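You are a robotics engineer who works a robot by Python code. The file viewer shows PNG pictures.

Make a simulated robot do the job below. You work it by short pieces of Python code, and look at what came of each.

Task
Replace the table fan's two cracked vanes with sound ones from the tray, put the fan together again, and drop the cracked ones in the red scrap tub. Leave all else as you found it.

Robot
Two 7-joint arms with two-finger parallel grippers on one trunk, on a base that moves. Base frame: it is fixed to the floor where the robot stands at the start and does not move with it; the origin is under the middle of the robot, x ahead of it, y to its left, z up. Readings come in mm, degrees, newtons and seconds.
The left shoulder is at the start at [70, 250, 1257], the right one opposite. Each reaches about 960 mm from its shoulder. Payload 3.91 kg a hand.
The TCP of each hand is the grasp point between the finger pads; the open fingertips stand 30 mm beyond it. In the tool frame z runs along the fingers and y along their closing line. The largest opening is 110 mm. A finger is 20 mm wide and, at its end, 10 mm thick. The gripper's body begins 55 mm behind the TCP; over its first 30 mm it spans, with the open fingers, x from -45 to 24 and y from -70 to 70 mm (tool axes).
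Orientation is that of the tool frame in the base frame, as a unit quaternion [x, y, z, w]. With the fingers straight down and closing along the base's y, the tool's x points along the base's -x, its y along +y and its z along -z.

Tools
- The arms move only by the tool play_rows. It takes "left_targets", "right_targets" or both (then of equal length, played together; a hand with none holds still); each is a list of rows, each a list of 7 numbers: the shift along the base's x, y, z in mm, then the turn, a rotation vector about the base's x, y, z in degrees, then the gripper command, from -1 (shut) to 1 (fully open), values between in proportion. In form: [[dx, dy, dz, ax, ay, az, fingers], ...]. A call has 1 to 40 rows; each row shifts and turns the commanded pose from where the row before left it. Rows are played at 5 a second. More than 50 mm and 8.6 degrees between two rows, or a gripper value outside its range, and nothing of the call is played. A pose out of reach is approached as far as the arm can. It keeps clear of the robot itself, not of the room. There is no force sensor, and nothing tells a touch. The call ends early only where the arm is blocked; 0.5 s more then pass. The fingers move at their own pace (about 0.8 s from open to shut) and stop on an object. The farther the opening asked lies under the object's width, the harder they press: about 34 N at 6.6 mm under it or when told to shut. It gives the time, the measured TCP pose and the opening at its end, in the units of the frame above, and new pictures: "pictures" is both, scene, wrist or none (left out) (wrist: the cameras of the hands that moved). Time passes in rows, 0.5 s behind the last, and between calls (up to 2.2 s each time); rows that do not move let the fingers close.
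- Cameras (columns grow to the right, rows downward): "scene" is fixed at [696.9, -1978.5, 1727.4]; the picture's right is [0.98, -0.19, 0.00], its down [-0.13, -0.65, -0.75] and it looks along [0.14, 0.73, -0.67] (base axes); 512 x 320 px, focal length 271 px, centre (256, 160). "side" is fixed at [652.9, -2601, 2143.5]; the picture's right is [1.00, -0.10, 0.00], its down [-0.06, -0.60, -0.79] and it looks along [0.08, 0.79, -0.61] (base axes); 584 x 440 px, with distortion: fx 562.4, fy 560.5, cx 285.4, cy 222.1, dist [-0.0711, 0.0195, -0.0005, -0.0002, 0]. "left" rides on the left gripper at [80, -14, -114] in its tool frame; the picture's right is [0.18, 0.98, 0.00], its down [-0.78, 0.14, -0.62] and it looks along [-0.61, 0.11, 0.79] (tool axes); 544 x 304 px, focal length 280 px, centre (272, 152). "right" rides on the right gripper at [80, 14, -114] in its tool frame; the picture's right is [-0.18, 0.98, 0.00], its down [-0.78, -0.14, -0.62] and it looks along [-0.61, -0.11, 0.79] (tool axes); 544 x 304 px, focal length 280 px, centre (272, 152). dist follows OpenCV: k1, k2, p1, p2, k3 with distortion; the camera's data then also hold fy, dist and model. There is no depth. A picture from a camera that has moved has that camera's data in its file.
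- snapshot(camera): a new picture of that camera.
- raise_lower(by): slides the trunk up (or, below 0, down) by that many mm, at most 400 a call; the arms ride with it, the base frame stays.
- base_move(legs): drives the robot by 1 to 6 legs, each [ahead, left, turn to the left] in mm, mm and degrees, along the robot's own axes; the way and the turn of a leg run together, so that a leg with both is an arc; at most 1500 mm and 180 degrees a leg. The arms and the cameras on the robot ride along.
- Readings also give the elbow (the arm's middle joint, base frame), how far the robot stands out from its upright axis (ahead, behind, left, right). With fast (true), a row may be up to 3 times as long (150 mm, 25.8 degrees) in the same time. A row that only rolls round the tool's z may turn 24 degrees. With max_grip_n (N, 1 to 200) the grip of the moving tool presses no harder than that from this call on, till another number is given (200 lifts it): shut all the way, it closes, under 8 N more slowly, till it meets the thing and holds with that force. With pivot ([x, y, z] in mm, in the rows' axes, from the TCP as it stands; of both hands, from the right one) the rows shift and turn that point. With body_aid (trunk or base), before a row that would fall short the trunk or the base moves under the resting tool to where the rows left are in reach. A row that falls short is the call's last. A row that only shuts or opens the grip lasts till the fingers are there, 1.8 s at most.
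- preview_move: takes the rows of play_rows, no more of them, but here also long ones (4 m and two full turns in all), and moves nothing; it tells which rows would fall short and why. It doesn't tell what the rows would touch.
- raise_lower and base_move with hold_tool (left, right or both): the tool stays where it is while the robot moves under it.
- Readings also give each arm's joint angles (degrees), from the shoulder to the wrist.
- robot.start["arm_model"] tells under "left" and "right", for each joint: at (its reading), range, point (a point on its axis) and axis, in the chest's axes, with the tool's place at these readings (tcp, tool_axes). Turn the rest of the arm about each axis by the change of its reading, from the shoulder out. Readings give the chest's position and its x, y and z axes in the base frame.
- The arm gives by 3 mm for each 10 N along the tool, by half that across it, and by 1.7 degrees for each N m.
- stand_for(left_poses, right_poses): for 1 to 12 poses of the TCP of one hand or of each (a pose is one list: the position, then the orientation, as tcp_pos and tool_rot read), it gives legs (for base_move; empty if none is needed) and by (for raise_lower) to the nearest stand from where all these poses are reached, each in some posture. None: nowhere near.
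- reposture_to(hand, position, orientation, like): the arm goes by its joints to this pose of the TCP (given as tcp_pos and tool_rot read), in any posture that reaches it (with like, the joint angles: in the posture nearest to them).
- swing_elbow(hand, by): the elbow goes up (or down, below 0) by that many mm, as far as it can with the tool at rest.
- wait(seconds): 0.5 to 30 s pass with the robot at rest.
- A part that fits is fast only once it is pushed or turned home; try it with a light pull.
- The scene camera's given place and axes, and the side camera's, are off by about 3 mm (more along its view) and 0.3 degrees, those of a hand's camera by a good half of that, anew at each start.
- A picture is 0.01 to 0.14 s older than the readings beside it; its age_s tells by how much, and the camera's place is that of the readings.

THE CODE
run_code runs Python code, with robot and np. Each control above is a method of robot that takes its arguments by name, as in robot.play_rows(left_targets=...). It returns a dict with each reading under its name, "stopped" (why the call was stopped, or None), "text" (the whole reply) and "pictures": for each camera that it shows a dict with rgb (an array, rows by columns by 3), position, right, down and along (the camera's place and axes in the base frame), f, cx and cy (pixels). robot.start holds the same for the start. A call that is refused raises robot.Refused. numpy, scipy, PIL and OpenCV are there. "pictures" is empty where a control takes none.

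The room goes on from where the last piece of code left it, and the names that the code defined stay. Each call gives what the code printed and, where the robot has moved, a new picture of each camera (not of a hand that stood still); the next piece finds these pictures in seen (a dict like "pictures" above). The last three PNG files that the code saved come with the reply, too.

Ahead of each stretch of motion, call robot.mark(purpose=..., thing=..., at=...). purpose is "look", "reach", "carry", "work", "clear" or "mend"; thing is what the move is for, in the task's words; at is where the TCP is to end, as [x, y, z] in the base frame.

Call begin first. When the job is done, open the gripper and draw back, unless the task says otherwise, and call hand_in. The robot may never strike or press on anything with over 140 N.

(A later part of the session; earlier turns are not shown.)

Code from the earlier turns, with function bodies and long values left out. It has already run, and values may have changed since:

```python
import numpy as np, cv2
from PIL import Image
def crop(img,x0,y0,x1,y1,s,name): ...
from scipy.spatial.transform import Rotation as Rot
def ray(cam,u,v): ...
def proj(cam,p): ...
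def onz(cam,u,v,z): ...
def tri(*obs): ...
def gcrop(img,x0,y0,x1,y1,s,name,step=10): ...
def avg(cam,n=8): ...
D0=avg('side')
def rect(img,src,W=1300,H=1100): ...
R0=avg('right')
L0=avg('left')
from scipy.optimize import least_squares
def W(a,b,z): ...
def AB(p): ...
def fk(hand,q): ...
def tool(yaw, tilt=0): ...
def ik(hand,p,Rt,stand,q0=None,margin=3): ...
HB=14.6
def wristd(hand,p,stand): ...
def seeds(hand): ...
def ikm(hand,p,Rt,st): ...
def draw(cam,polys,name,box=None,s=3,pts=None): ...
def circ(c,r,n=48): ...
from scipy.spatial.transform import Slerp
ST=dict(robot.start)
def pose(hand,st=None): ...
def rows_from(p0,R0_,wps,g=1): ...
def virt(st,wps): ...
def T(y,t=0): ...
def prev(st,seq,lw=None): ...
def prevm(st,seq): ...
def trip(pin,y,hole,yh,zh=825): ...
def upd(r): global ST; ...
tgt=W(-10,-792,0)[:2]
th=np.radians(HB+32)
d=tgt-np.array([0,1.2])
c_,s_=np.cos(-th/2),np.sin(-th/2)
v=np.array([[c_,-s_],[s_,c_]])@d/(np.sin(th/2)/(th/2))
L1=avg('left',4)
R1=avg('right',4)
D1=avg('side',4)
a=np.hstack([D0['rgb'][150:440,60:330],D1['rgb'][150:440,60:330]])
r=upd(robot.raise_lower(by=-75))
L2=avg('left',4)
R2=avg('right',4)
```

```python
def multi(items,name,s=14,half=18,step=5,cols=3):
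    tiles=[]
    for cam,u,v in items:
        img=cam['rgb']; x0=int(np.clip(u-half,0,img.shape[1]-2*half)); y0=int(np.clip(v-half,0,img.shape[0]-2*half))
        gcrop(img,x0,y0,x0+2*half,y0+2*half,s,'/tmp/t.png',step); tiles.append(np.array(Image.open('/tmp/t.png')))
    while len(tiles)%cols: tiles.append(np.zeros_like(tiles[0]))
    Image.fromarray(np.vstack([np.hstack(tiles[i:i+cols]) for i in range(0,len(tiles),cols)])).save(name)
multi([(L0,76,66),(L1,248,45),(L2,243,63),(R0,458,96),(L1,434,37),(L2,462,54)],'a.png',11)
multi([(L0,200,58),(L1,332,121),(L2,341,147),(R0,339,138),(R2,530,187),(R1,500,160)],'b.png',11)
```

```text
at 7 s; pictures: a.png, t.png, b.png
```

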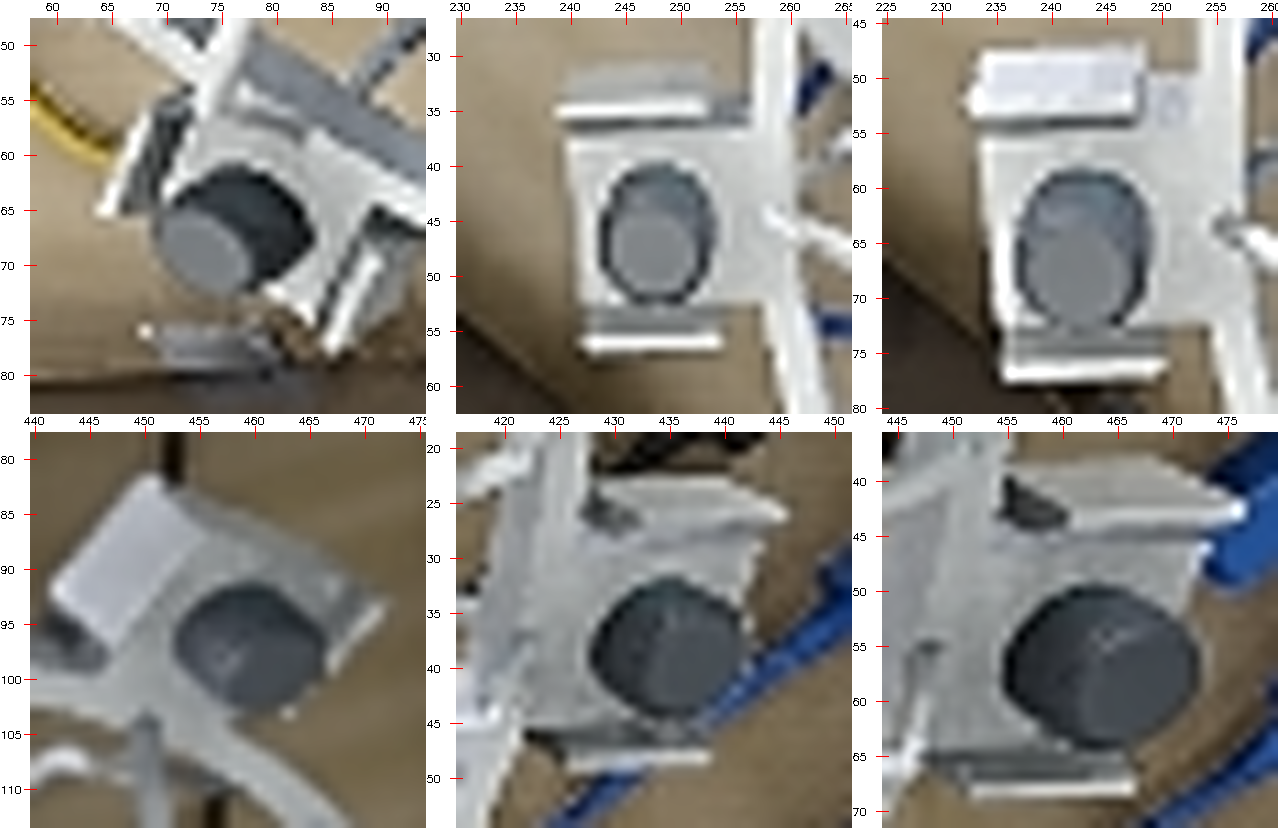

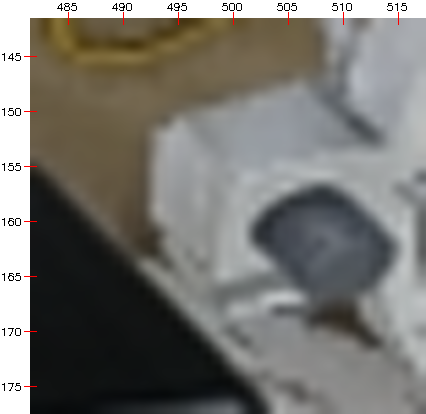

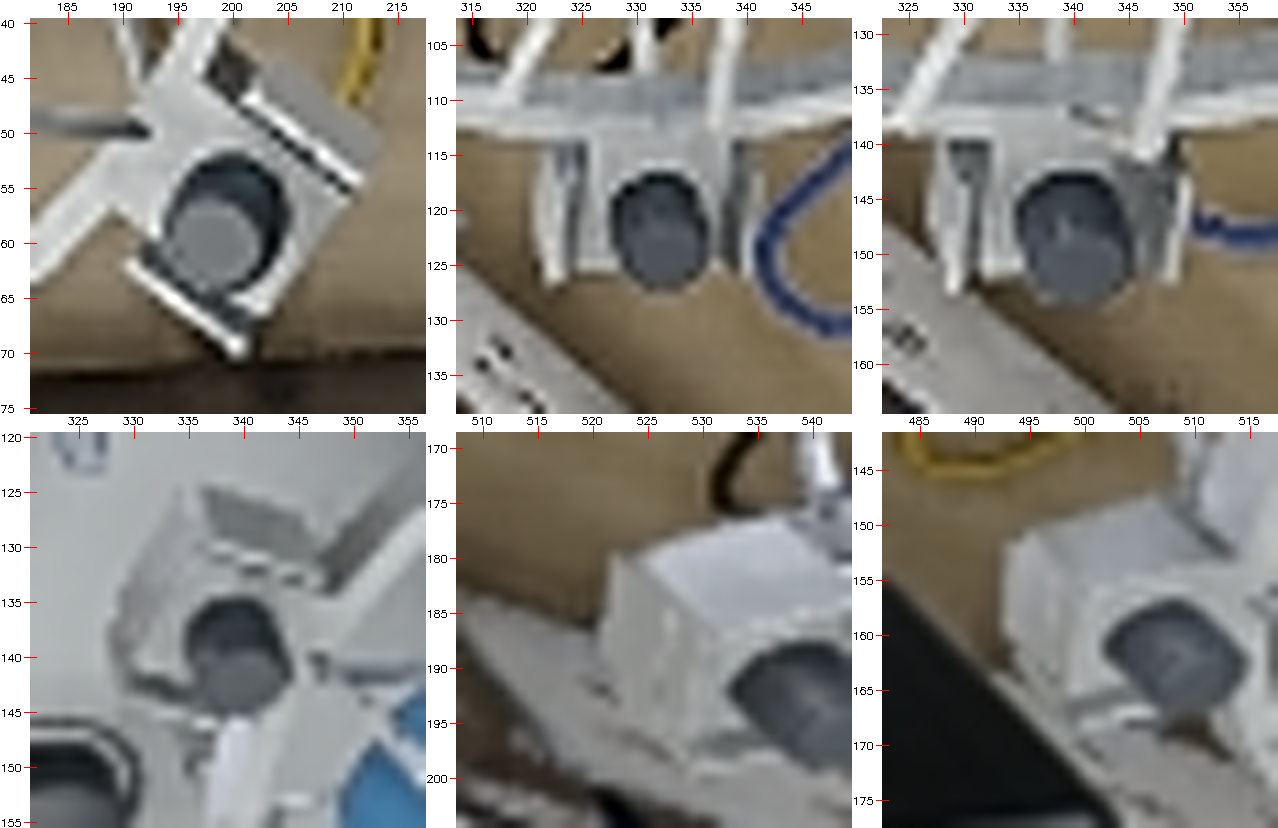

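```python
import os
def multi(items,name,s=11,half=18,step=5,cols=3):
    tiles=[]
    for cam,u,v in items:
        img=cam['rgb']; x0=int(np.clip(u-half,0,img.shape[1]-2*half)); y0=int(np.clip(v-half,0,img.shape[0]-2*half))
        gcrop(img,x0,y0,x0+2*half,y0+2*half,s,'/tmp/t.bmp',step); tiles.append(np.array(Image.open('/tmp/t.bmp')))
    while len(tiles)%cols: tiles.append(np.zeros_like(tiles[0]))
    Image.fromarray(np.vstack([np.hstack(tiles[i:i+cols]) for i in range(0,len(tiles),cols)])).save(name)
o={'Atop':((L0,73.3,68.5),(L1,247.7,48),(L2,242.4,68)),'Abot':((L0,77,66),(L1,247.7,44.7),(L2,242.7,64)),
'Ctop':((R0,460,99.3),(L1,437.3,39.7),(L2,466.5,58.5)),'Btop':((L0,198,59.5),(L1,332.4,123.8),(L2,340.3,150.3)),'Bbot':((L0,199.5,57.3),(L1,332,120.7),(L2,339.7,147)),
'Dtop':((R0,339.8,141.8),(R1,510.3,164)),
'Awall1':((L0,64.3,65.3),(L1,238.7,35),(L2,232.2,52)),'Awall2':((L0,84.8,77.8),(L1,241,56.3),(L2,235.5,77)),
'badge':((L0,88,-1),(L1,350,55.5),(L2,365,78.5))}
for k,v in o.items():
    p,e=tri(*v); print(k,p,AB(p),e)
```

```text
Atop [ 727.5 -377.4  952.5] [ 608.9 -548.6  952.5] [0.3, 1.3, 1.1]
Abot [ 727.8 -378.3  941.3] [ 608.9 -549.6  941.3] [0.2, 1.0, 1.0]
Ctop [ 501.9 -243.2  948.9] [ 424.4 -361.9  948.9] [0.9, 1.3, 0.8]
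Btop [ 682.3 -199.1  950.3] [ 610.1 -364.6  950.3] [0.4, 1.4, 1.1]
Bbot [ 681.7 -198.8  941.8] [ 609.6 -364.2  941.8] [0.1, 0.8, 0.8]
Dtop [ 679.4 -373.2  884.5] [ 563.4 -532.4  884.5] [71.5, 71.5]
Awall1 [ 729.9 -396.3  941.6] [ 606.4 -567.5  941.6] [0.1, 1.5, 1.5]
Awall2 [ 745.  -370.4  942.2] [ 627.6 -546.2  942.2] [0.2, 1.0, 0.8]
badge [ 614.7 -311.2  999.7] [ 516.4 -456.   999.7] [0.9, 1.4, 2.0]
at 7 s; pictures: none, as the robot has not moved
```

```python
fa,fb=516.7,-456.0
PIN={'A':W(608.9,-548.8,951),'B':W(609.9,-364.4,951),'C':W(424.4,-362.5,951),'D':onz(R0,339.8,141.8,951)}
print(AB(PIN['D']))
CMD={h:pose(h) for h in('left','right')}; GR={'left':1.,'right':1.}
def gw(w): return float(np.clip(w/55-1,-1,1))
def plan(hand,wps,g=None,v=45,w=8.0,vend=None,blend=40,gspan=(0,1),n=None,start=None):
    """wps: list of (p,R). Rounded corners, eased ends; returns rows"""
    p0,R0_=start or CMD[hand]; Ps=[p0]+[np.array(p,float) for p,_ in wps]; Rs=[R0_]+[Rm for _,Rm in wps]
    seg=[max(np.linalg.norm(Ps[i+1]-Ps[i])/v,np.degrees(Rot.from_matrix(Rs[i+1]@Rs[i].T).magnitude())/w,1e-3) for i in range(len(wps))]
    s=np.r_[0,np.cumsum(seg)]; sl=Slerp(s,Rot.from_matrix(Rs)); Ps=np.array(Ps)
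    def lin(t): return np.array([np.interp(t,s,Ps[:,k]) for k in range(3)])
    def pos(t):
        for i in range(1,len(s)-1):
            d=min(blend/v,seg[i-1]/2,seg[i]/2)
            if abs(t-s[i])<d:
                u=(t-s[i]+d)/(2*d); return (1-u)**2*lin(s[i]-d)+2*u*(1-u)*Ps[i]+u*u*lin(s[i]+d)
        return lin(t)
    tot=s[-1]
    def prof(N):
        k=np.arange(N); return np.minimum(1,np.minimum((k+1)/2.5,(N-k)/3.0))
    N=1
    while prof(N).sum()<tot: N+=1
    if n: N=max(N,n)
    ts=np.cumsum(prof(N)); ts=np.minimum(ts/ts[-1]*tot,tot)
    g0=GR[hand]; g1=g0 if g is None else g
    rows=[];pp,Rp=p0,R0_
    for k,t in enumerate(ts):
        p=pos(t);Rm=sl(t).as_matrix(); u=np.clip(((k+1)/N-gspan[0])/max(gspan[1]-gspan[0],1e-6),0,1)
        rows.append([*(p-pp),*np.degrees(Rot.from_matrix(Rm@Rp.T).as_rotvec()),g0+(g1-g0)*u]); pp,Rp=p,Rm
    return [[float(x) for x in r_] for r_ in rows]
def endpose(hand,rows,start=None):
    p,Rm=start or CMD[hand]
    for r_ in rows: p=p+np.array(r_[:3]); Rm=Rot.from_rotvec(np.radians(r_[3:6])).as_matrix()@Rm
    return p,Rm
def show(hand):
    p,Rm=pose(hand); pc,Rc=CMD[hand]
    print(hand,'ab',AB(p),'meas-cmd',AB(p-pc),'rot',np.round(np.degrees(Rot.from_matrix(Rm@Rc.T).as_rotvec()),2).tolist(),'grip',ST[hand+'_grip_width'],'q',ST[hand+'_joint angles'],'t',ST['time'])
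def play(left=None,right=None,check=True,**kw):
    if left and right:
        n=max(len(left),len(right))
        left=left+[[0.]*6+[left[-1][6]]]*(n-len(left)); right=right+[[0.]*6+[right[-1][6]]]*(n-len(right))
    args={}
    if left: args['left_targets']=left
    if right: args['right_targets']=right
    n=len(left or right)
    for i in range(0,n,40):
        a={k:v[i:i+40] for k,v in args.items()}
        if check:
            t=robot.preview_move(**a)['text']
            if 'every row is in reach' not in t: raise RuntimeError('preview: '+t)
        r=upd(robot.play_rows(**a,pictures='none',**kw))
        for h in('left','right'):
            if h+'_targets' in a: CMD[h]=endpose(h,a[h+'_targets']); GR[h]=a[h+'_targets'][-1][6]
        extra={k:v for k,v in r.items() if k not in robot.start}
        if r['stopped'] or extra:
            print('STOPPED/EXTRA',r['stopped'],extra)
            if r['stopped']: break
    for h in('left','right'):
        if h+'_targets' in args: show(h)
    return r
LW=(W(290,-220,1130),T(-46,28))
robot.mark(purpose='clear',thing='table fan (left hand makes room and watches)',at=LW[0].tolist())
play(left=plan('left',[LW]))
L3=avg('left',4)
st=(185.9,-757.9,46.7,1183)
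print(ik('right',W(424,-600,1120),T(45),st,np.array([80,50,-70,110,80,-110,60.])))
```

```text
[ 423.  -545.3  951. ]
STOPPED/EXTRA None {"left joints allow a turn about the tool's z of": [140.0, -210.0]}
left ab [ 288.8 -220.2 1131.3] meas-cmd [-1.2 -0.2  1.3] rot [-0.02, 0.11, -0.07] grip 109.8 q [79.0, 64.8, -58.0, 105.3, 108.1, -89.7, -35.5] t 10.4
(array([  92.5,   30.3,  -72.7,  115.4,  100.4, -105.6,   74. ]), np.float64(0.0026527319999307894))
at 10 s; pictures: scene, left, side
```

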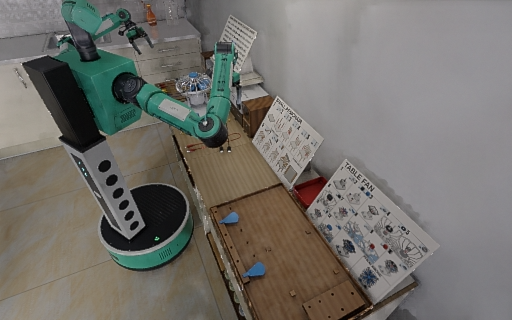

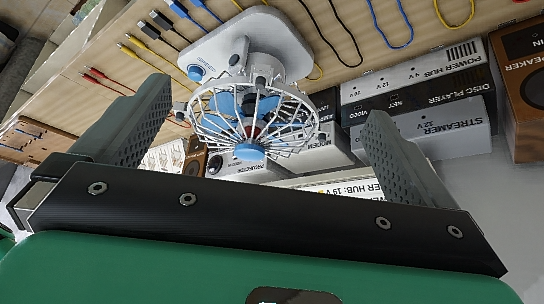

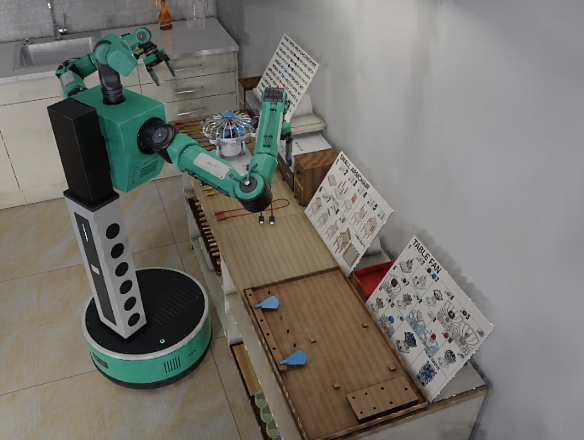

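```python
def play(left=None,right=None,check=True,**kw):
    if left and right:
        n=max(len(left),len(right))
        left=left+[[0.]*6+[left[-1][6]]]*(n-len(left)); right=right+[[0.]*6+[right[-1][6]]]*(n-len(right))
    args={}
    if left: args['left_targets']=left
    if right: args['right_targets']=right
    n=len(left or right)
    for i in range(0,n,40):
        a={k:v[i:i+40] for k,v in args.items()}
        if check:
            t=robot.preview_move(**a)['text']
            if 'every row is in reach' not in t: raise RuntimeError('preview: '+t)
        r=upd(robot.play_rows(**a,pictures='none',**kw))
        for h in('left','right'):
            if h+'_targets' in a: CMD[h]=endpose(h,a[h+'_targets']); GR[h]=a[h+'_targets'][-1][6]
        extra={k:v for k,v in r.items() if k not in robot.start and 'allow a turn' not in k}
        if r['stopped'] or extra:
            print(r['text']); raise RuntimeError('STOPPED/EXTRA %s %s'%(r['stopped'],extra))
    for h in('left','right'):
        if h+'_targets' in args: show(h)
    return r
tp=W(415,-556,1105)
robot.mark(purpose='reach',thing='guard pin (near right)',at=(PIN['D']+[0,0,22.5]).tolist())
r=upd(robot.reposture_to(hand='right',position=tp.tolist(),orientation=Rot.from_matrix(T(45)).as_quat().tolist(),like=[75,45,-65,110,80,-105,70]))
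print(r['text'])
CMD['right']=(tp,T(45)); show('right'); show('left')
R3=avg('right',4); L3=avg('left',4)
gcrop(R3,150,0,400,180,4,'a.png')
gcrop(L3,160,50,330,180,6,'b.png')
```

```text
time: 17.6
left_tcp_pos: [335.6, -139.2, 1129.9]
left_tool_rot: [0.263, 0.934, -0.066, 0.232]
left_grip_width: 109.8
left_joint angles: [80.0, 65.0, -58.6, 105.3, 108.6, -89.9, -35.3]
left_elbow: [-81.8, -161.0, 1158.8]
right_tcp_pos: [541.7, -432.7, 1106.8]
right_tool_rot: [-0.496, 0.869, -0.001, 0.0]
right_grip_width: 110.0
right_joint angles: [97.1, 24.6, -79.8, 110.2, 100.7, -100.0, 74.4]
right_elbow: [774.7, -712.7, 1226.6]
trunk travel left (down, up): [-617.0, 323.0]
robot x, y, heading: [185.9, -757.9, 46.7]
stands out: [624.0, 290.0, 688.0, 467.0]
chest position: [189.4, -755.7, 1179.3]
chest axes: [[0.6851, 0.7285, -0.0037], [-0.7285, 0.6851, -0.0011], [0.0018, 0.0035, 1.0]]
right ab [ 415.1 -555.3 1106.8] meas-cmd [0.1 0.7 1.8] rot [-0.1, -0.06, -0.17] grip 110.0 q [97.1, 24.6, -79.8, 110.2, 100.7, -100.0, 74.4] t 17.6
left ab [ 289.7 -219.3 1129.9] meas-cmd [-0.3  0.7 -0.1] rot [-0.02, 0.11, -0.07] grip 109.8 q [80.0, 65.0, -58.6, 105.3, 108.6, -89.9, -35.3] t 17.6
at 18 s; pictures: scene, right, side, a.png, b.png
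```

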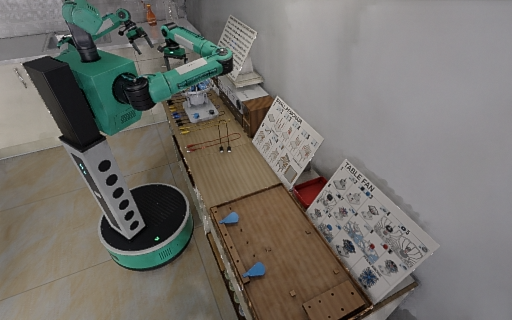

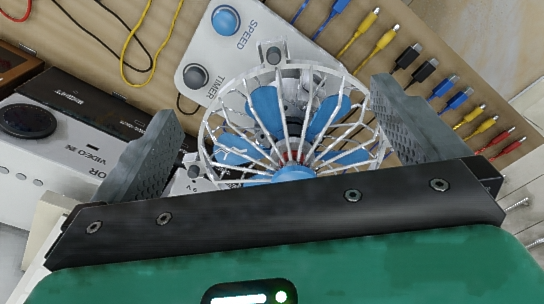

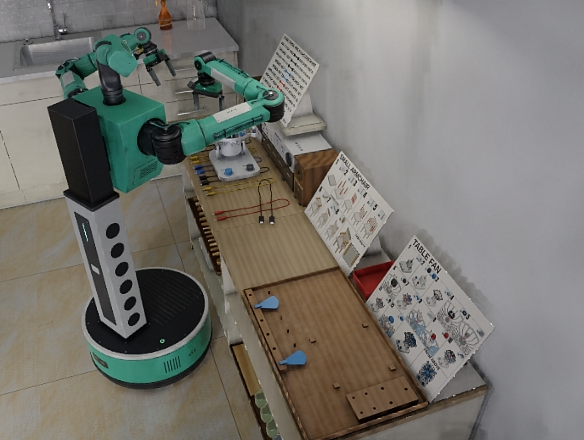

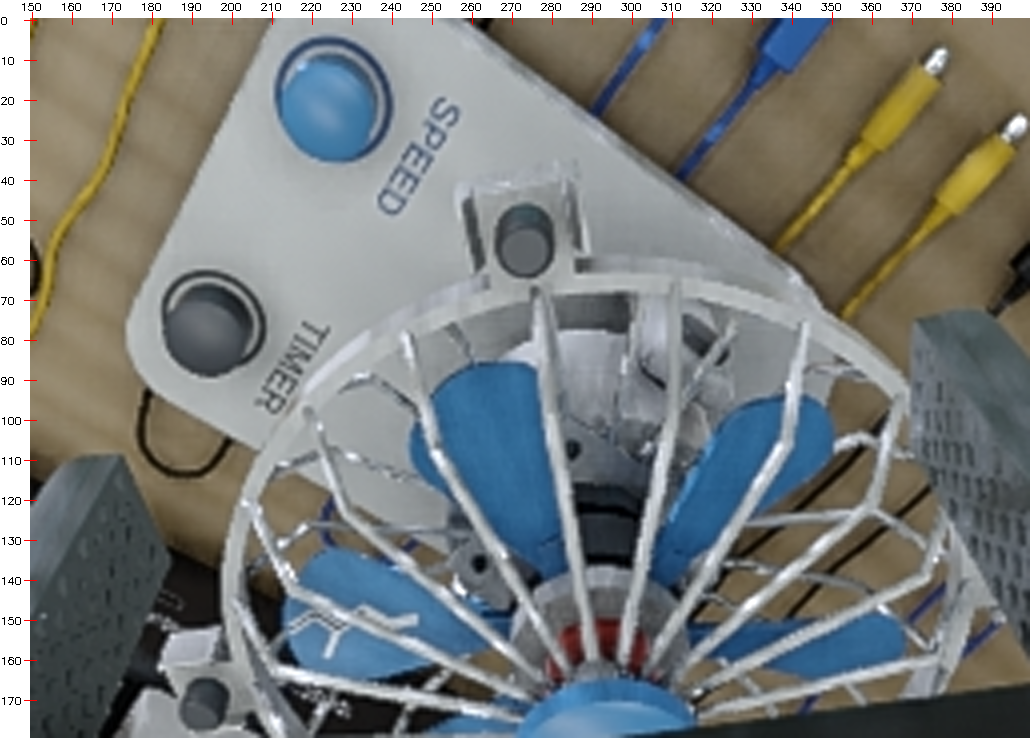

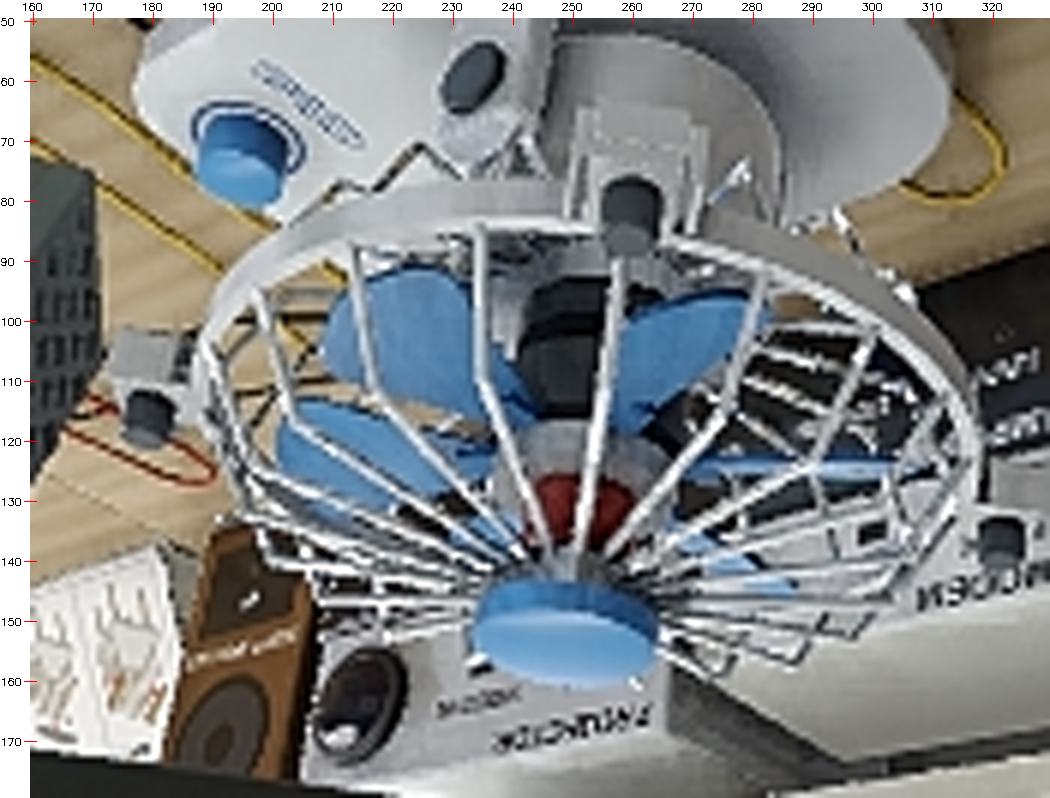

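```python
p,e=tri((R3,273.3,58.2),(L3,179.3,119.2),(R0,339.8,141.8)); print(AB(p),e)
print(AB(onz(R3,273.3,58.2,951)),AB(onz(R3,193,172.7,951)))
print(tri((L3,259.7,86),(R0,460,99.3),(L1,437.3,39.7),(L2,466.5,58.5)))
pp,RR=pose('right'); print(RR.T@(R3['position']-pp), np.round(RR.T@R3['along'],4).tolist(),np.round(RR.T@R3['right'],4).tolist(),np.round(RR.T@R3['down'],4).tolist())
PIN['D']=W(*AB(p)[:2],951)
play(right=plan('right',[(PIN['D']+[0,0,45],T(45))],g=gw(32),v=30))
R4=avg('right',4); L4=avg('left',4)
draw(R4,[circ(PIN['D'],5.8),circ(PIN['D']-[0,0,10],7),[pose('right')[0]]],'a.png',(180,50,370,190),6)
gcrop(L4,130,70,260,190,7,'b.png')
```

```text
[ 426.3 -547.1  948.1] [1.5, 0.7, 1.9]
[ 426.2 -549.   951. ] [ 606.1 -549.9  951. ]
(array([ 502.3, -243.3,  949.5]), [1.2, 1.2, 1.0, 1.0])
[  80.2   12.3 -111.6] [-0.6039, -0.1094, 0.7894] [-0.1792, 0.9838, -0.0007] [-0.7766, -0.1419, -0.6138]
right ab [ 425.7 -546.7  996.1] meas-cmd [-0.5  0.5  0.1] rot [0.1, 0.06, -0.01] grip 32.1 q [88.4, 25.2, -87.0, 110.6, 89.2, -92.6, 72.7] t 19.2
at 19 s; pictures: scene, right, side, a.png, b.png
```

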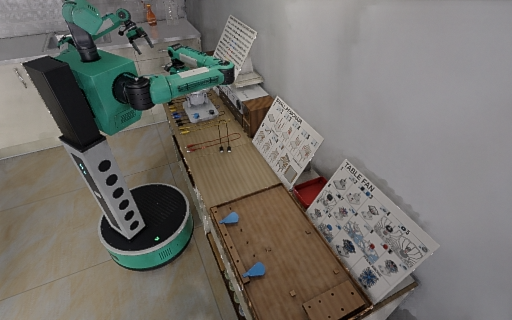

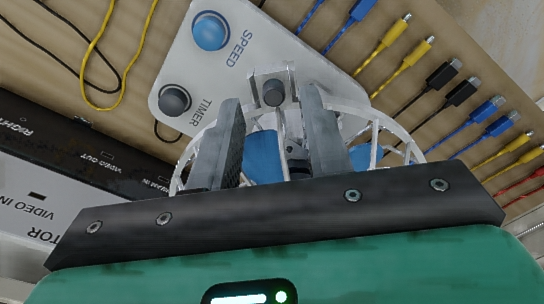

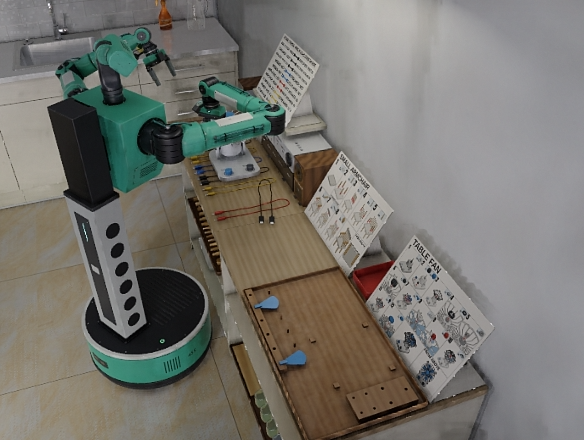

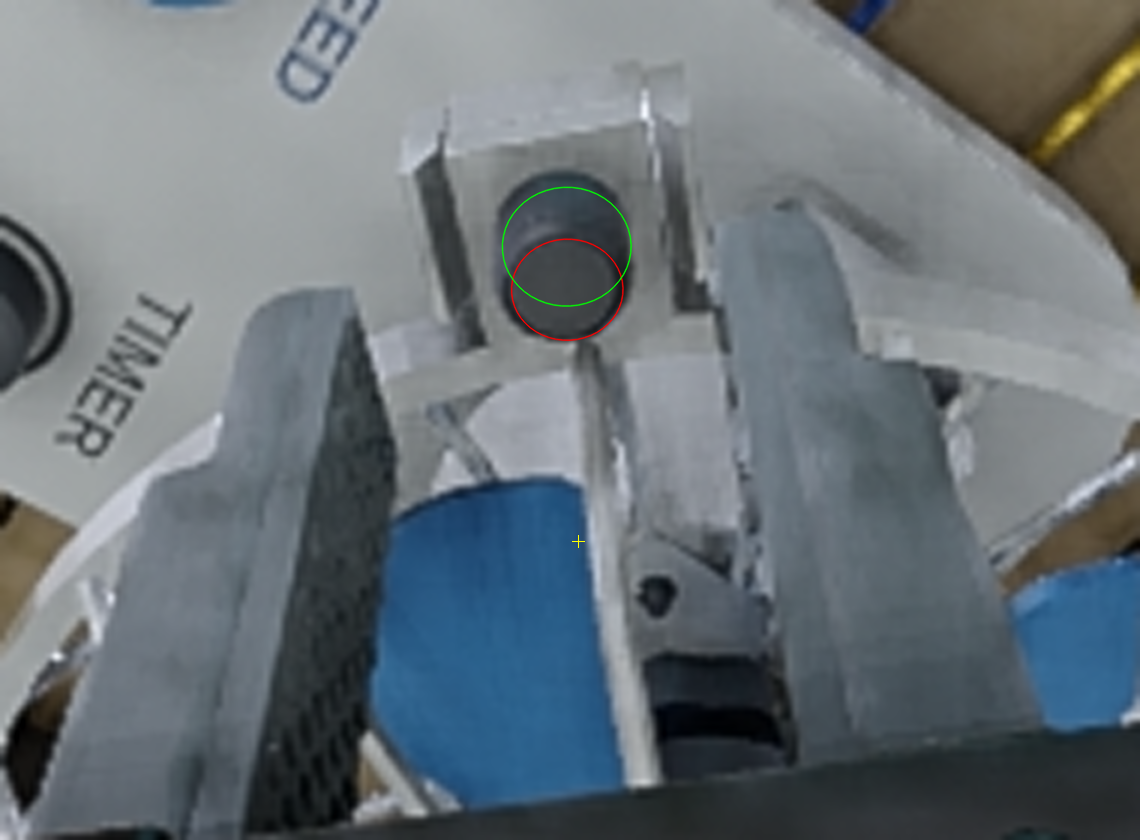

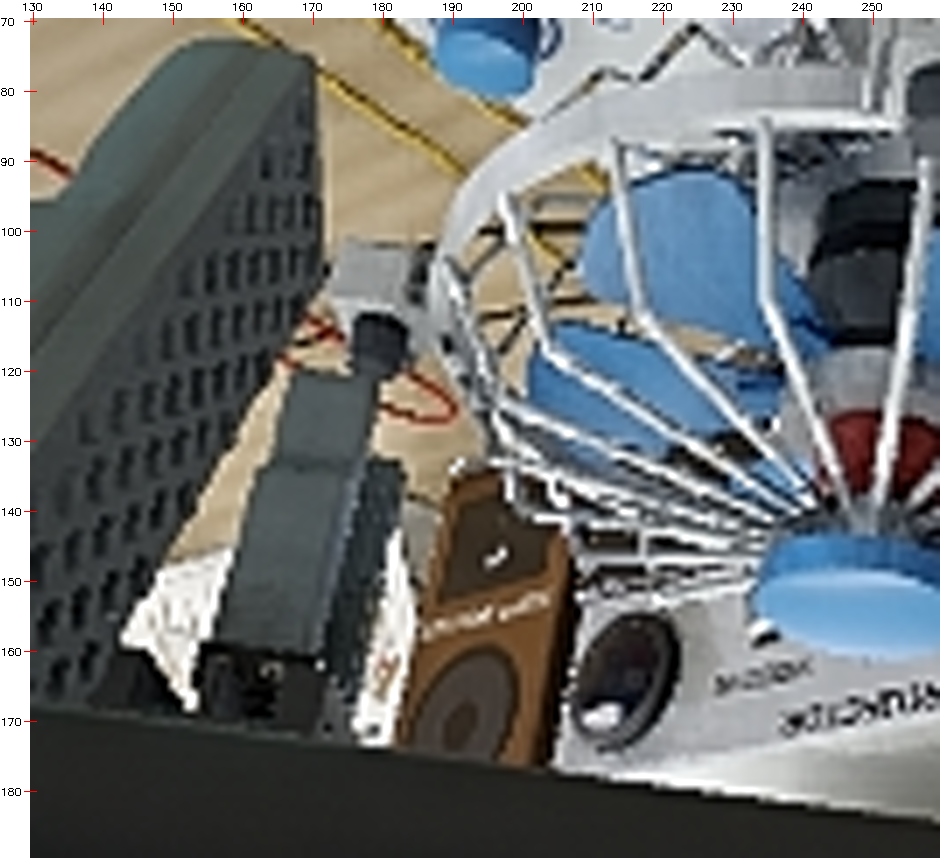

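```python
pp,RR=pose('right'); print(RR.T@(R4['position']-pp))
def toolcam(cam,pp,RR): 
    c=dict(cam); c['position']=RR.T@(cam['position']-pp)
    for k in('right','down','along'): c[k]=RR.T@cam[k]
    return c
TC=toolcam(R4,pp,RR)
for w in(110,32.1):
    for y in(-w/2,w/2):
        print(w,y,proj(TC,[[10,y,30],[-10,y,30]]).tolist())
multi([(R4,238,108),(R4,303,100),(R3,174,122),(R3,374,92)],'a.png',13,22,5,2)
```

```text
[  79.8   12.8 -113.5]
110 -55.0 [[179.37382400527474, 109.7254759410904], [191.50841812735442, 137.4702021597595]]
110 55.0 [[372.9743783993055, 77.63813784636268], [371.62624306055636, 109.8601816480268]]
32.1 -16.05 [[244.50079448323694, 98.9313378387867], [252.3257963770732, 128.14758757917997]]
32.1 16.05 [[300.91784941104856, 89.58078033938459], [304.82402682767656, 120.10020403949765]]
at 19 s; pictures: a.png
```

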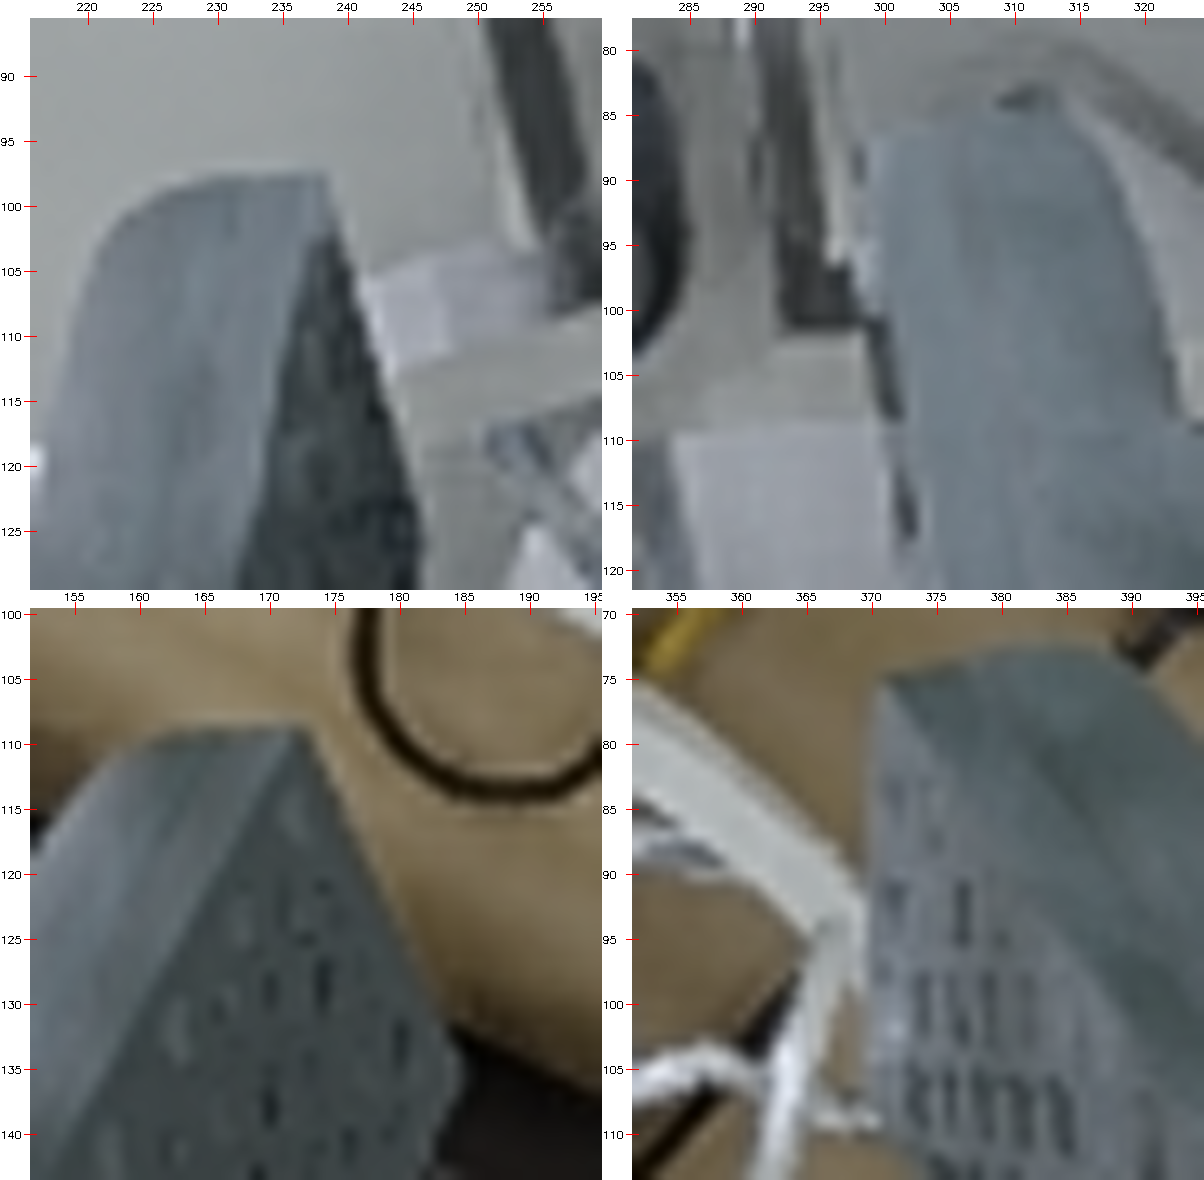

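```python
print(toolcam(R4,*CMD['right'])['position'],toolcam(R3,W(415,-556,1105),T(45))['position'],toolcam(L4,*CMD['left'])['position'],toolcam(L3,*CMD['left'])['position'])
multi([(L0,165,92),(L0,368,123),(L3,165,92),(L3,368,123)],'a.png',13,22,5,2)
multi([(R4,274,92),(R3,273,55),(R3,193,170),(L3,179,116),(L3,260,82),(L3,321,137)],'b.png',11,18,5,3)
```

```text
[  80.    13.3 -113.5] [  79.4   13.2 -113.5] [  80.   -14.1 -113.3] [  79.9  -14.3 -113.4]
at 19 s; pictures: a.png, b.png
```

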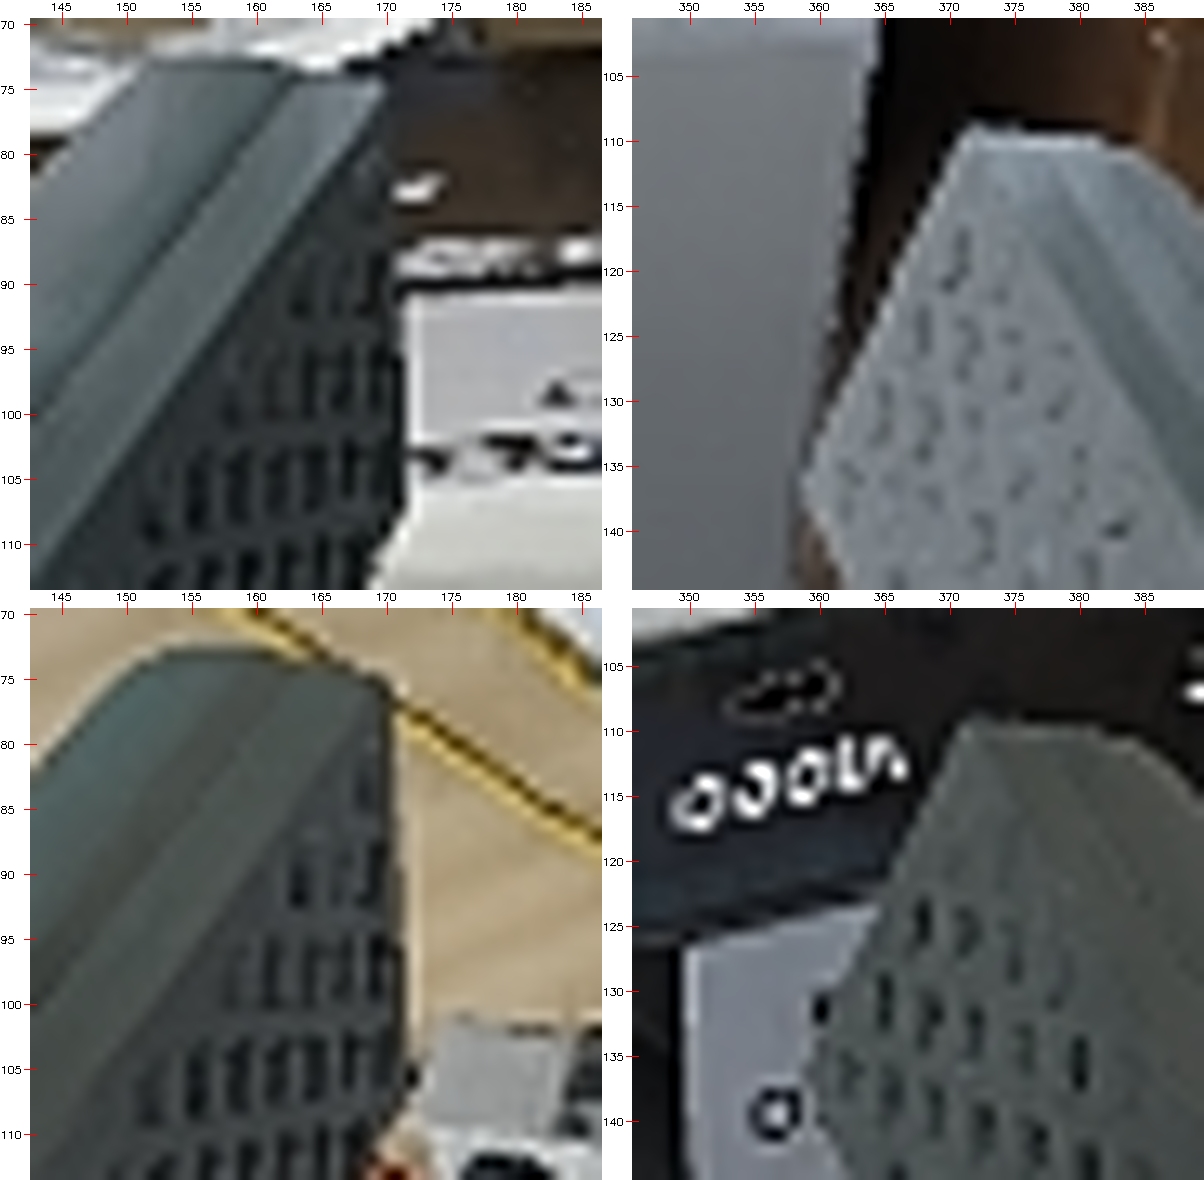

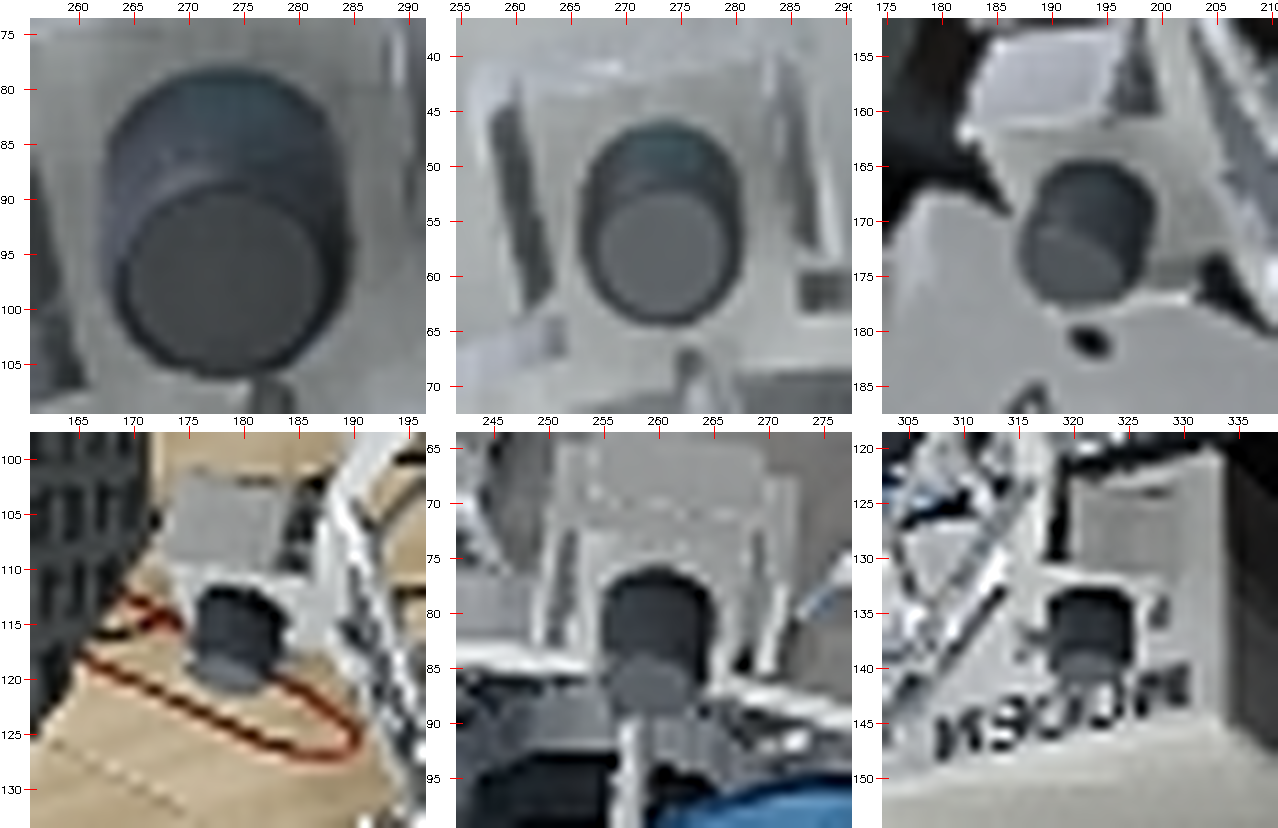

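```python
CAL={'left':np.zeros(6),'right':np.zeros(6)}
def fix(cam,hand,cal=None):
    cal=CAL[hand] if cal is None else cal
    c=dict(cam.get('raw',cam)); raw=dict(c); A=np.stack([c['right'],c['down'],c['along']],1); U,_,Vt=np.linalg.svd(A); A=U@Vt
    c['position']=c['position']+A@cal[:3]; A=A@Rot.from_rotvec(np.radians(cal[3:])).as_matrix()
    c['right'],c['down'],c['along']=A.T; c['raw']=raw; return c
def nomcam(hand):
    s=1 if hand=='right' else -1
    al=np.array([-0.6047,-0.1091*s,0.7889]); rt=np.array([-0.1776*s,0.9841,0]); al/=np.linalg.norm(al); rt-=al*(rt@al); rt/=np.linalg.norm(rt)
    return dict(position=np.array([80,14*s,-114.]),right=rt,down=np.cross(al,rt),along=al,f=280.,cx=272.,cy=152.)
print(np.round(toolcam(R4,*CMD['right'])['along'],4).tolist(),np.round(toolcam(L4,*CMD['left'])['along'],4).tolist())
FO={'right':[((10,-1,110),(172.5,108.3)),((-10,-1,110),(185,135.5)),((10,1,110),(370,75)),((-10,1,110),(369.5,108.5)),((10,-1,32.1),(238.4,97.3)),((-10,-1,32.1),(246,126.5)),((10,1,32.1),(298.3,86.8))],
    'left':[((10,-1,109.8),(170.2,75)),((-10,-1,109.8),(171.6,107.5)),((10,1,109.8),(371.2,108.8)),((-10,1,109.8),(358.5,136.3))]}
OBS={'A':[('left',L0,73.3,68.5),('left',L1,247.7,48),('left',L2,242.4,68),('right',R1,510.3,164),('right',R3,191.7,174.3)],
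'B':[('left',L0,198,59.5),('left',L1,332.4,123.8),('left',L2,340.3,150.3),('left',L3,321.3,140.2)],
'C':[('right',R0,460,99.3),('left',L1,437.3,39.7),('left',L2,466.5,58.5),('left',L3,259,86.5)],
'D':[('right',R0,339.8,141.8),('right',R3,273.4,57.9),('right',R4,273.1,97.6),('left',L3,178.5,119.5)]}
def bundle():
    keys=list(OBS); x0=np.r_[CAL['left'],CAL['right'],0,0,0,np.concatenate([tri(*[(c,u,v) for _,c,u,v in OBS[k]])[0] for k in keys])]
    def f(x):
        cal={'left':x[:6],'right':x[6:12]}; res=[x[:3]/1.8,x[3:6]/.2,x[6:9]/1.8,x[9:12]/.2,x[12:15]/[1.5,1,.7]]
        for h in FO:
            c=fix(nomcam(h),h,cal[h])
            for (xx,s,w),uv in FO[h]: res.append((proj(c,[xx+np.sign(xx)*x[13],s*(w/2+x[12]),30+x[14]])-uv)/0.5)
        for i,k in enumerate(keys):
            for h,c,u,v in OBS[k]: res.append((proj(fix(c,h,cal[h]),x[15+3*i:18+3*i])-[u,v])/0.7)
        return np.concatenate(res)
    s=least_squares(f,x0); x=s.x
    CAL['left'],CAL['right']=x[:6].copy(),x[6:12].copy()
    print('cal',np.round(x[:15],2).tolist(),'rms',np.sqrt(np.mean(s.fun**2)))
    return {k:x[15+3*i:18+3*i] for i,k in enumerate(keys)}
PT=bundle()
for k,v in PT.items(): print(k,AB(v))
print(np.mean([AB(v) for v in PT.values()],0))
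```

```text
[-0.6059, -0.1103, 0.7879] [-0.6065, 0.1106, 0.7874]
cal [-0.26, 1.2, 3.3, 0.12, 0.06, -0.07, 0.96, 0.81, 0.71, -0.21, 0.04, -0.03, 1.16, -0.05, -0.31] rms 0.679120829032626
A [ 610.3 -547.5  952.2]
B [ 611.2 -364.4  949.9]
C [ 426.4 -363.   950.8]
D [ 427.  -546.2  951. ]
[ 518.7 -455.3  951. ]
at 19 s; pictures: none, as the robot has not moved
```

```python
def snap(cam,n=4):
    c=avg(cam,n); return fix(c,cam) if cam in CAL else c
def griprows(hand,g,n=1): return [[0.]*6+[float(g)] for _ in range(n)]
def linrows(d,n,g,rot=(0,0,0)): return [[*(np.array(d,float)/n).tolist(),*(np.array(rot,float)/n).tolist(),float(g)] for _ in range(n)]
fa,fb=518.7,-455.3
PIN={'A':W(610.3,-547.6,951),'B':W(611.0,-363.8,951),'C':W(426.8,-363.0,951),'D':W(426.7,-546.7,951)}
ZG=21.7
rows=plan('right',[(PIN['D']+[0,0,ZG],T(45))],g=gw(26),v=12)+griprows('right',-1)
play(right=rows)
R5=snap('right');L5=snap('left')
robot.mark(purpose='work',thing='guard pin (pull it out)',at=(PIN['D']+[0,0,ZG+14]).tolist())
play(right=linrows([0,0,14],5,-1))
R6=snap('right');L6=snap('left')
def pair(cams,box,s,name,vert=False):
    ts=[]
    for c in cams:
        gcrop(c,*box,s,'/tmp/t.bmp'); ts.append(np.array(Image.open('/tmp/t.bmp')))
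    Image.fromarray(np.vstack(ts) if vert else np.hstack(ts)).save(name)
pair([R5,R6],(220,60,330,170),6,'a.png'); pair([L5,L6],(150,50,290,170),5,'b.png')
```

```text
right ab [ 425.8 -547.   972.4] meas-cmd [-0.9 -0.3 -0.3] rot [-0.16, 0.04, -0.11] grip 13.7 q [86.4, 25.1, -88.4, 110.5, 86.9, -91.3, 72.6] t 20.8
right ab [ 427.3 -547.3  985.6] meas-cmd [ 0.6 -0.6 -1.1] rot [-0.16, 0.04, -0.11] grip 13.6 q [87.4, 25.1, -87.4, 110.3, 88.3, -92.4, 72.5] t 22.3
at 22 s; pictures: scene, right, side, a.png, b.png
```

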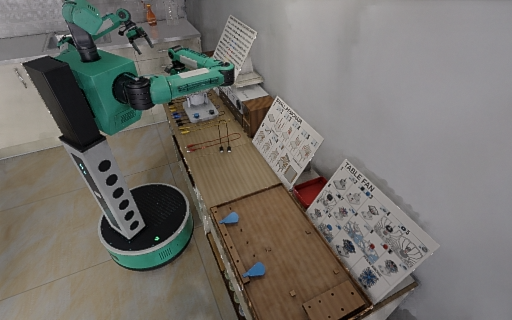

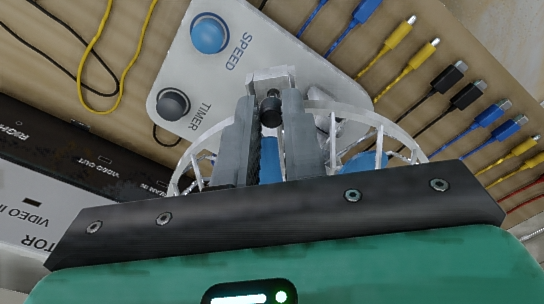

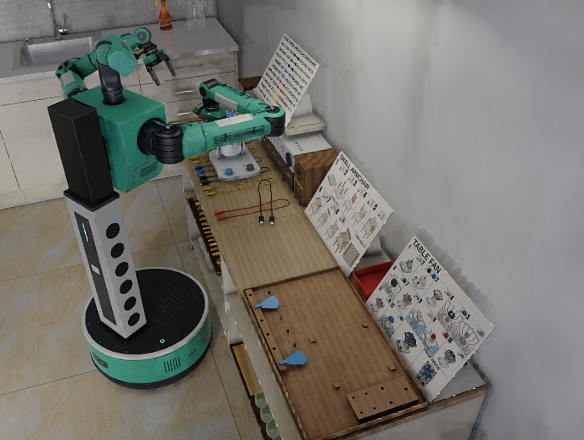

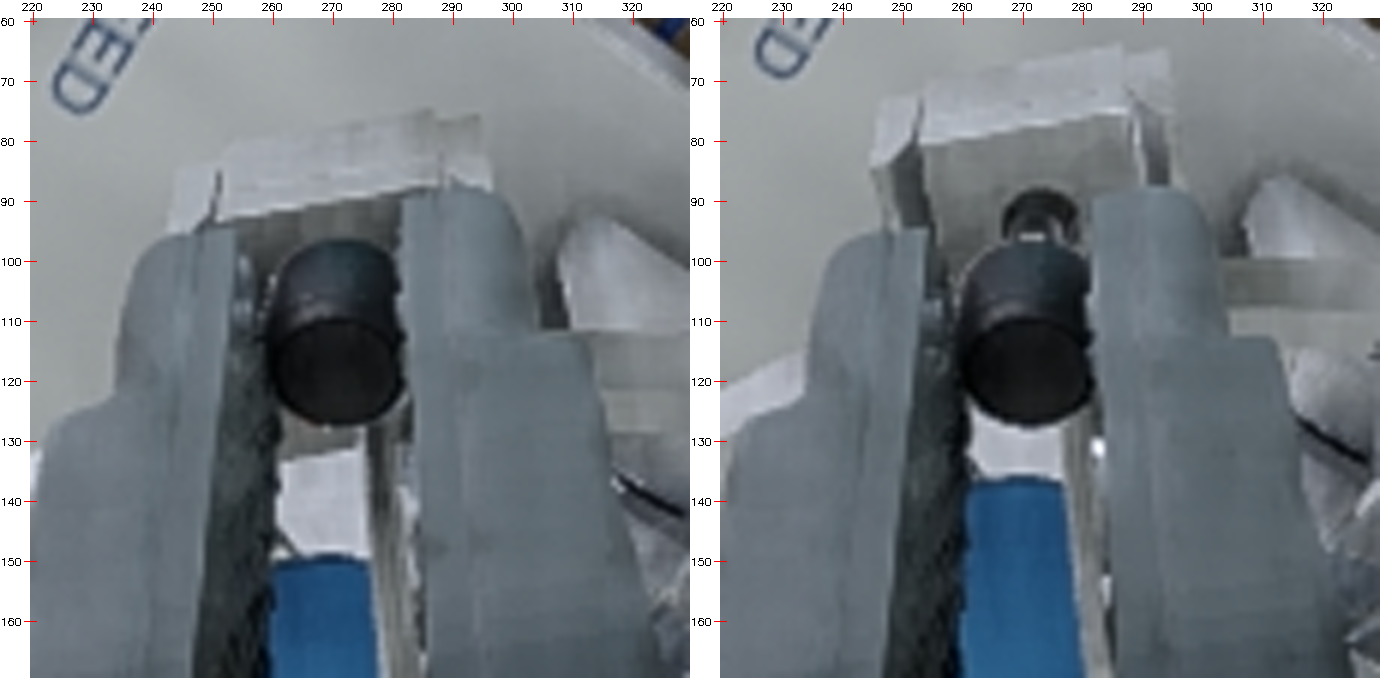

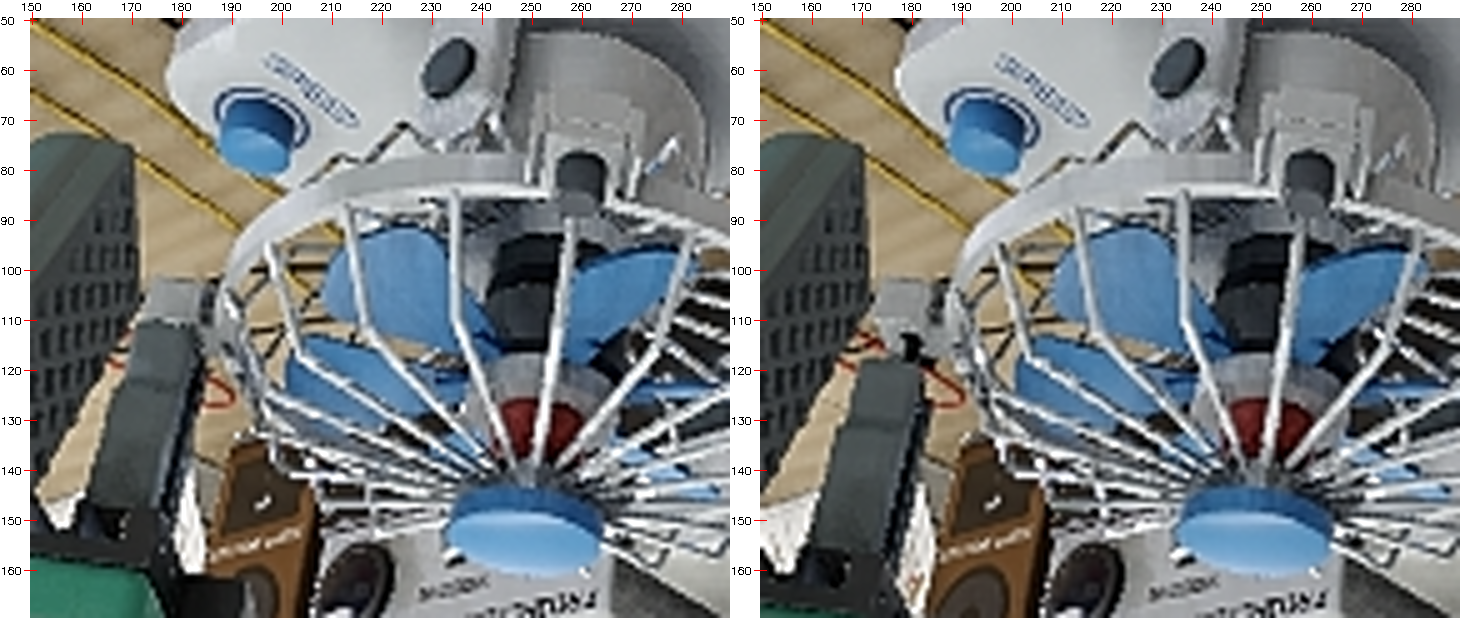

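```python
RK={0:W(328,-1361.5,785),2:W(328,-1486,785),3:W(328,-1548,785),4:W(328,-1610,785)}
robot.mark(purpose='carry',thing='guard pin to the tray rack',at=(RK[4]+[0,0,34]).tolist())
play(right=plan('right',[(PIN['D']+[0,0,65],T(45))],v=15))
R7=snap('right');L7=snap('left')
gcrop(L7,150,90,220,160,12,'b.png',5)
gcrop(R7,230,40,320,140,9,'a.png',5)
wps=[(W(520,-720,1040),T(35)),(W(560,-950,1010),T(22)),(W(510,-1250,950),T(10)),(RK[4]+[0,0,100],T(0))]
rows=plan('right',wps,blend=120)
back=plan('right',wps[::-1][1:]+[(PIN['A']+[0,0,80],T(-45))],start=endpose('right',rows),v=150,w=25)
print(len(rows),len(back),robot.preview_move(right_targets=rows)['text'])
print(robot.preview_move(right_targets=rows_from(*CMD['right'],wps+wps[::-1][1:]+[(PIN['A']+[0,0,80],T(-45))],-1))['text'])
```

```text
right ab [ 426.5 -546.9 1017. ] meas-cmd [-0.2 -0.2  1. ] rot [-0.16, 0.04, -0.11] grip 13.6 q [89.5, 24.9, -85.2, 110.2, 91.1, -94.5, 72.5] t 23.3
28 12 every row is in reach
every row is in reach
at 23 s; pictures: scene, right, side, b.png, a.png
```

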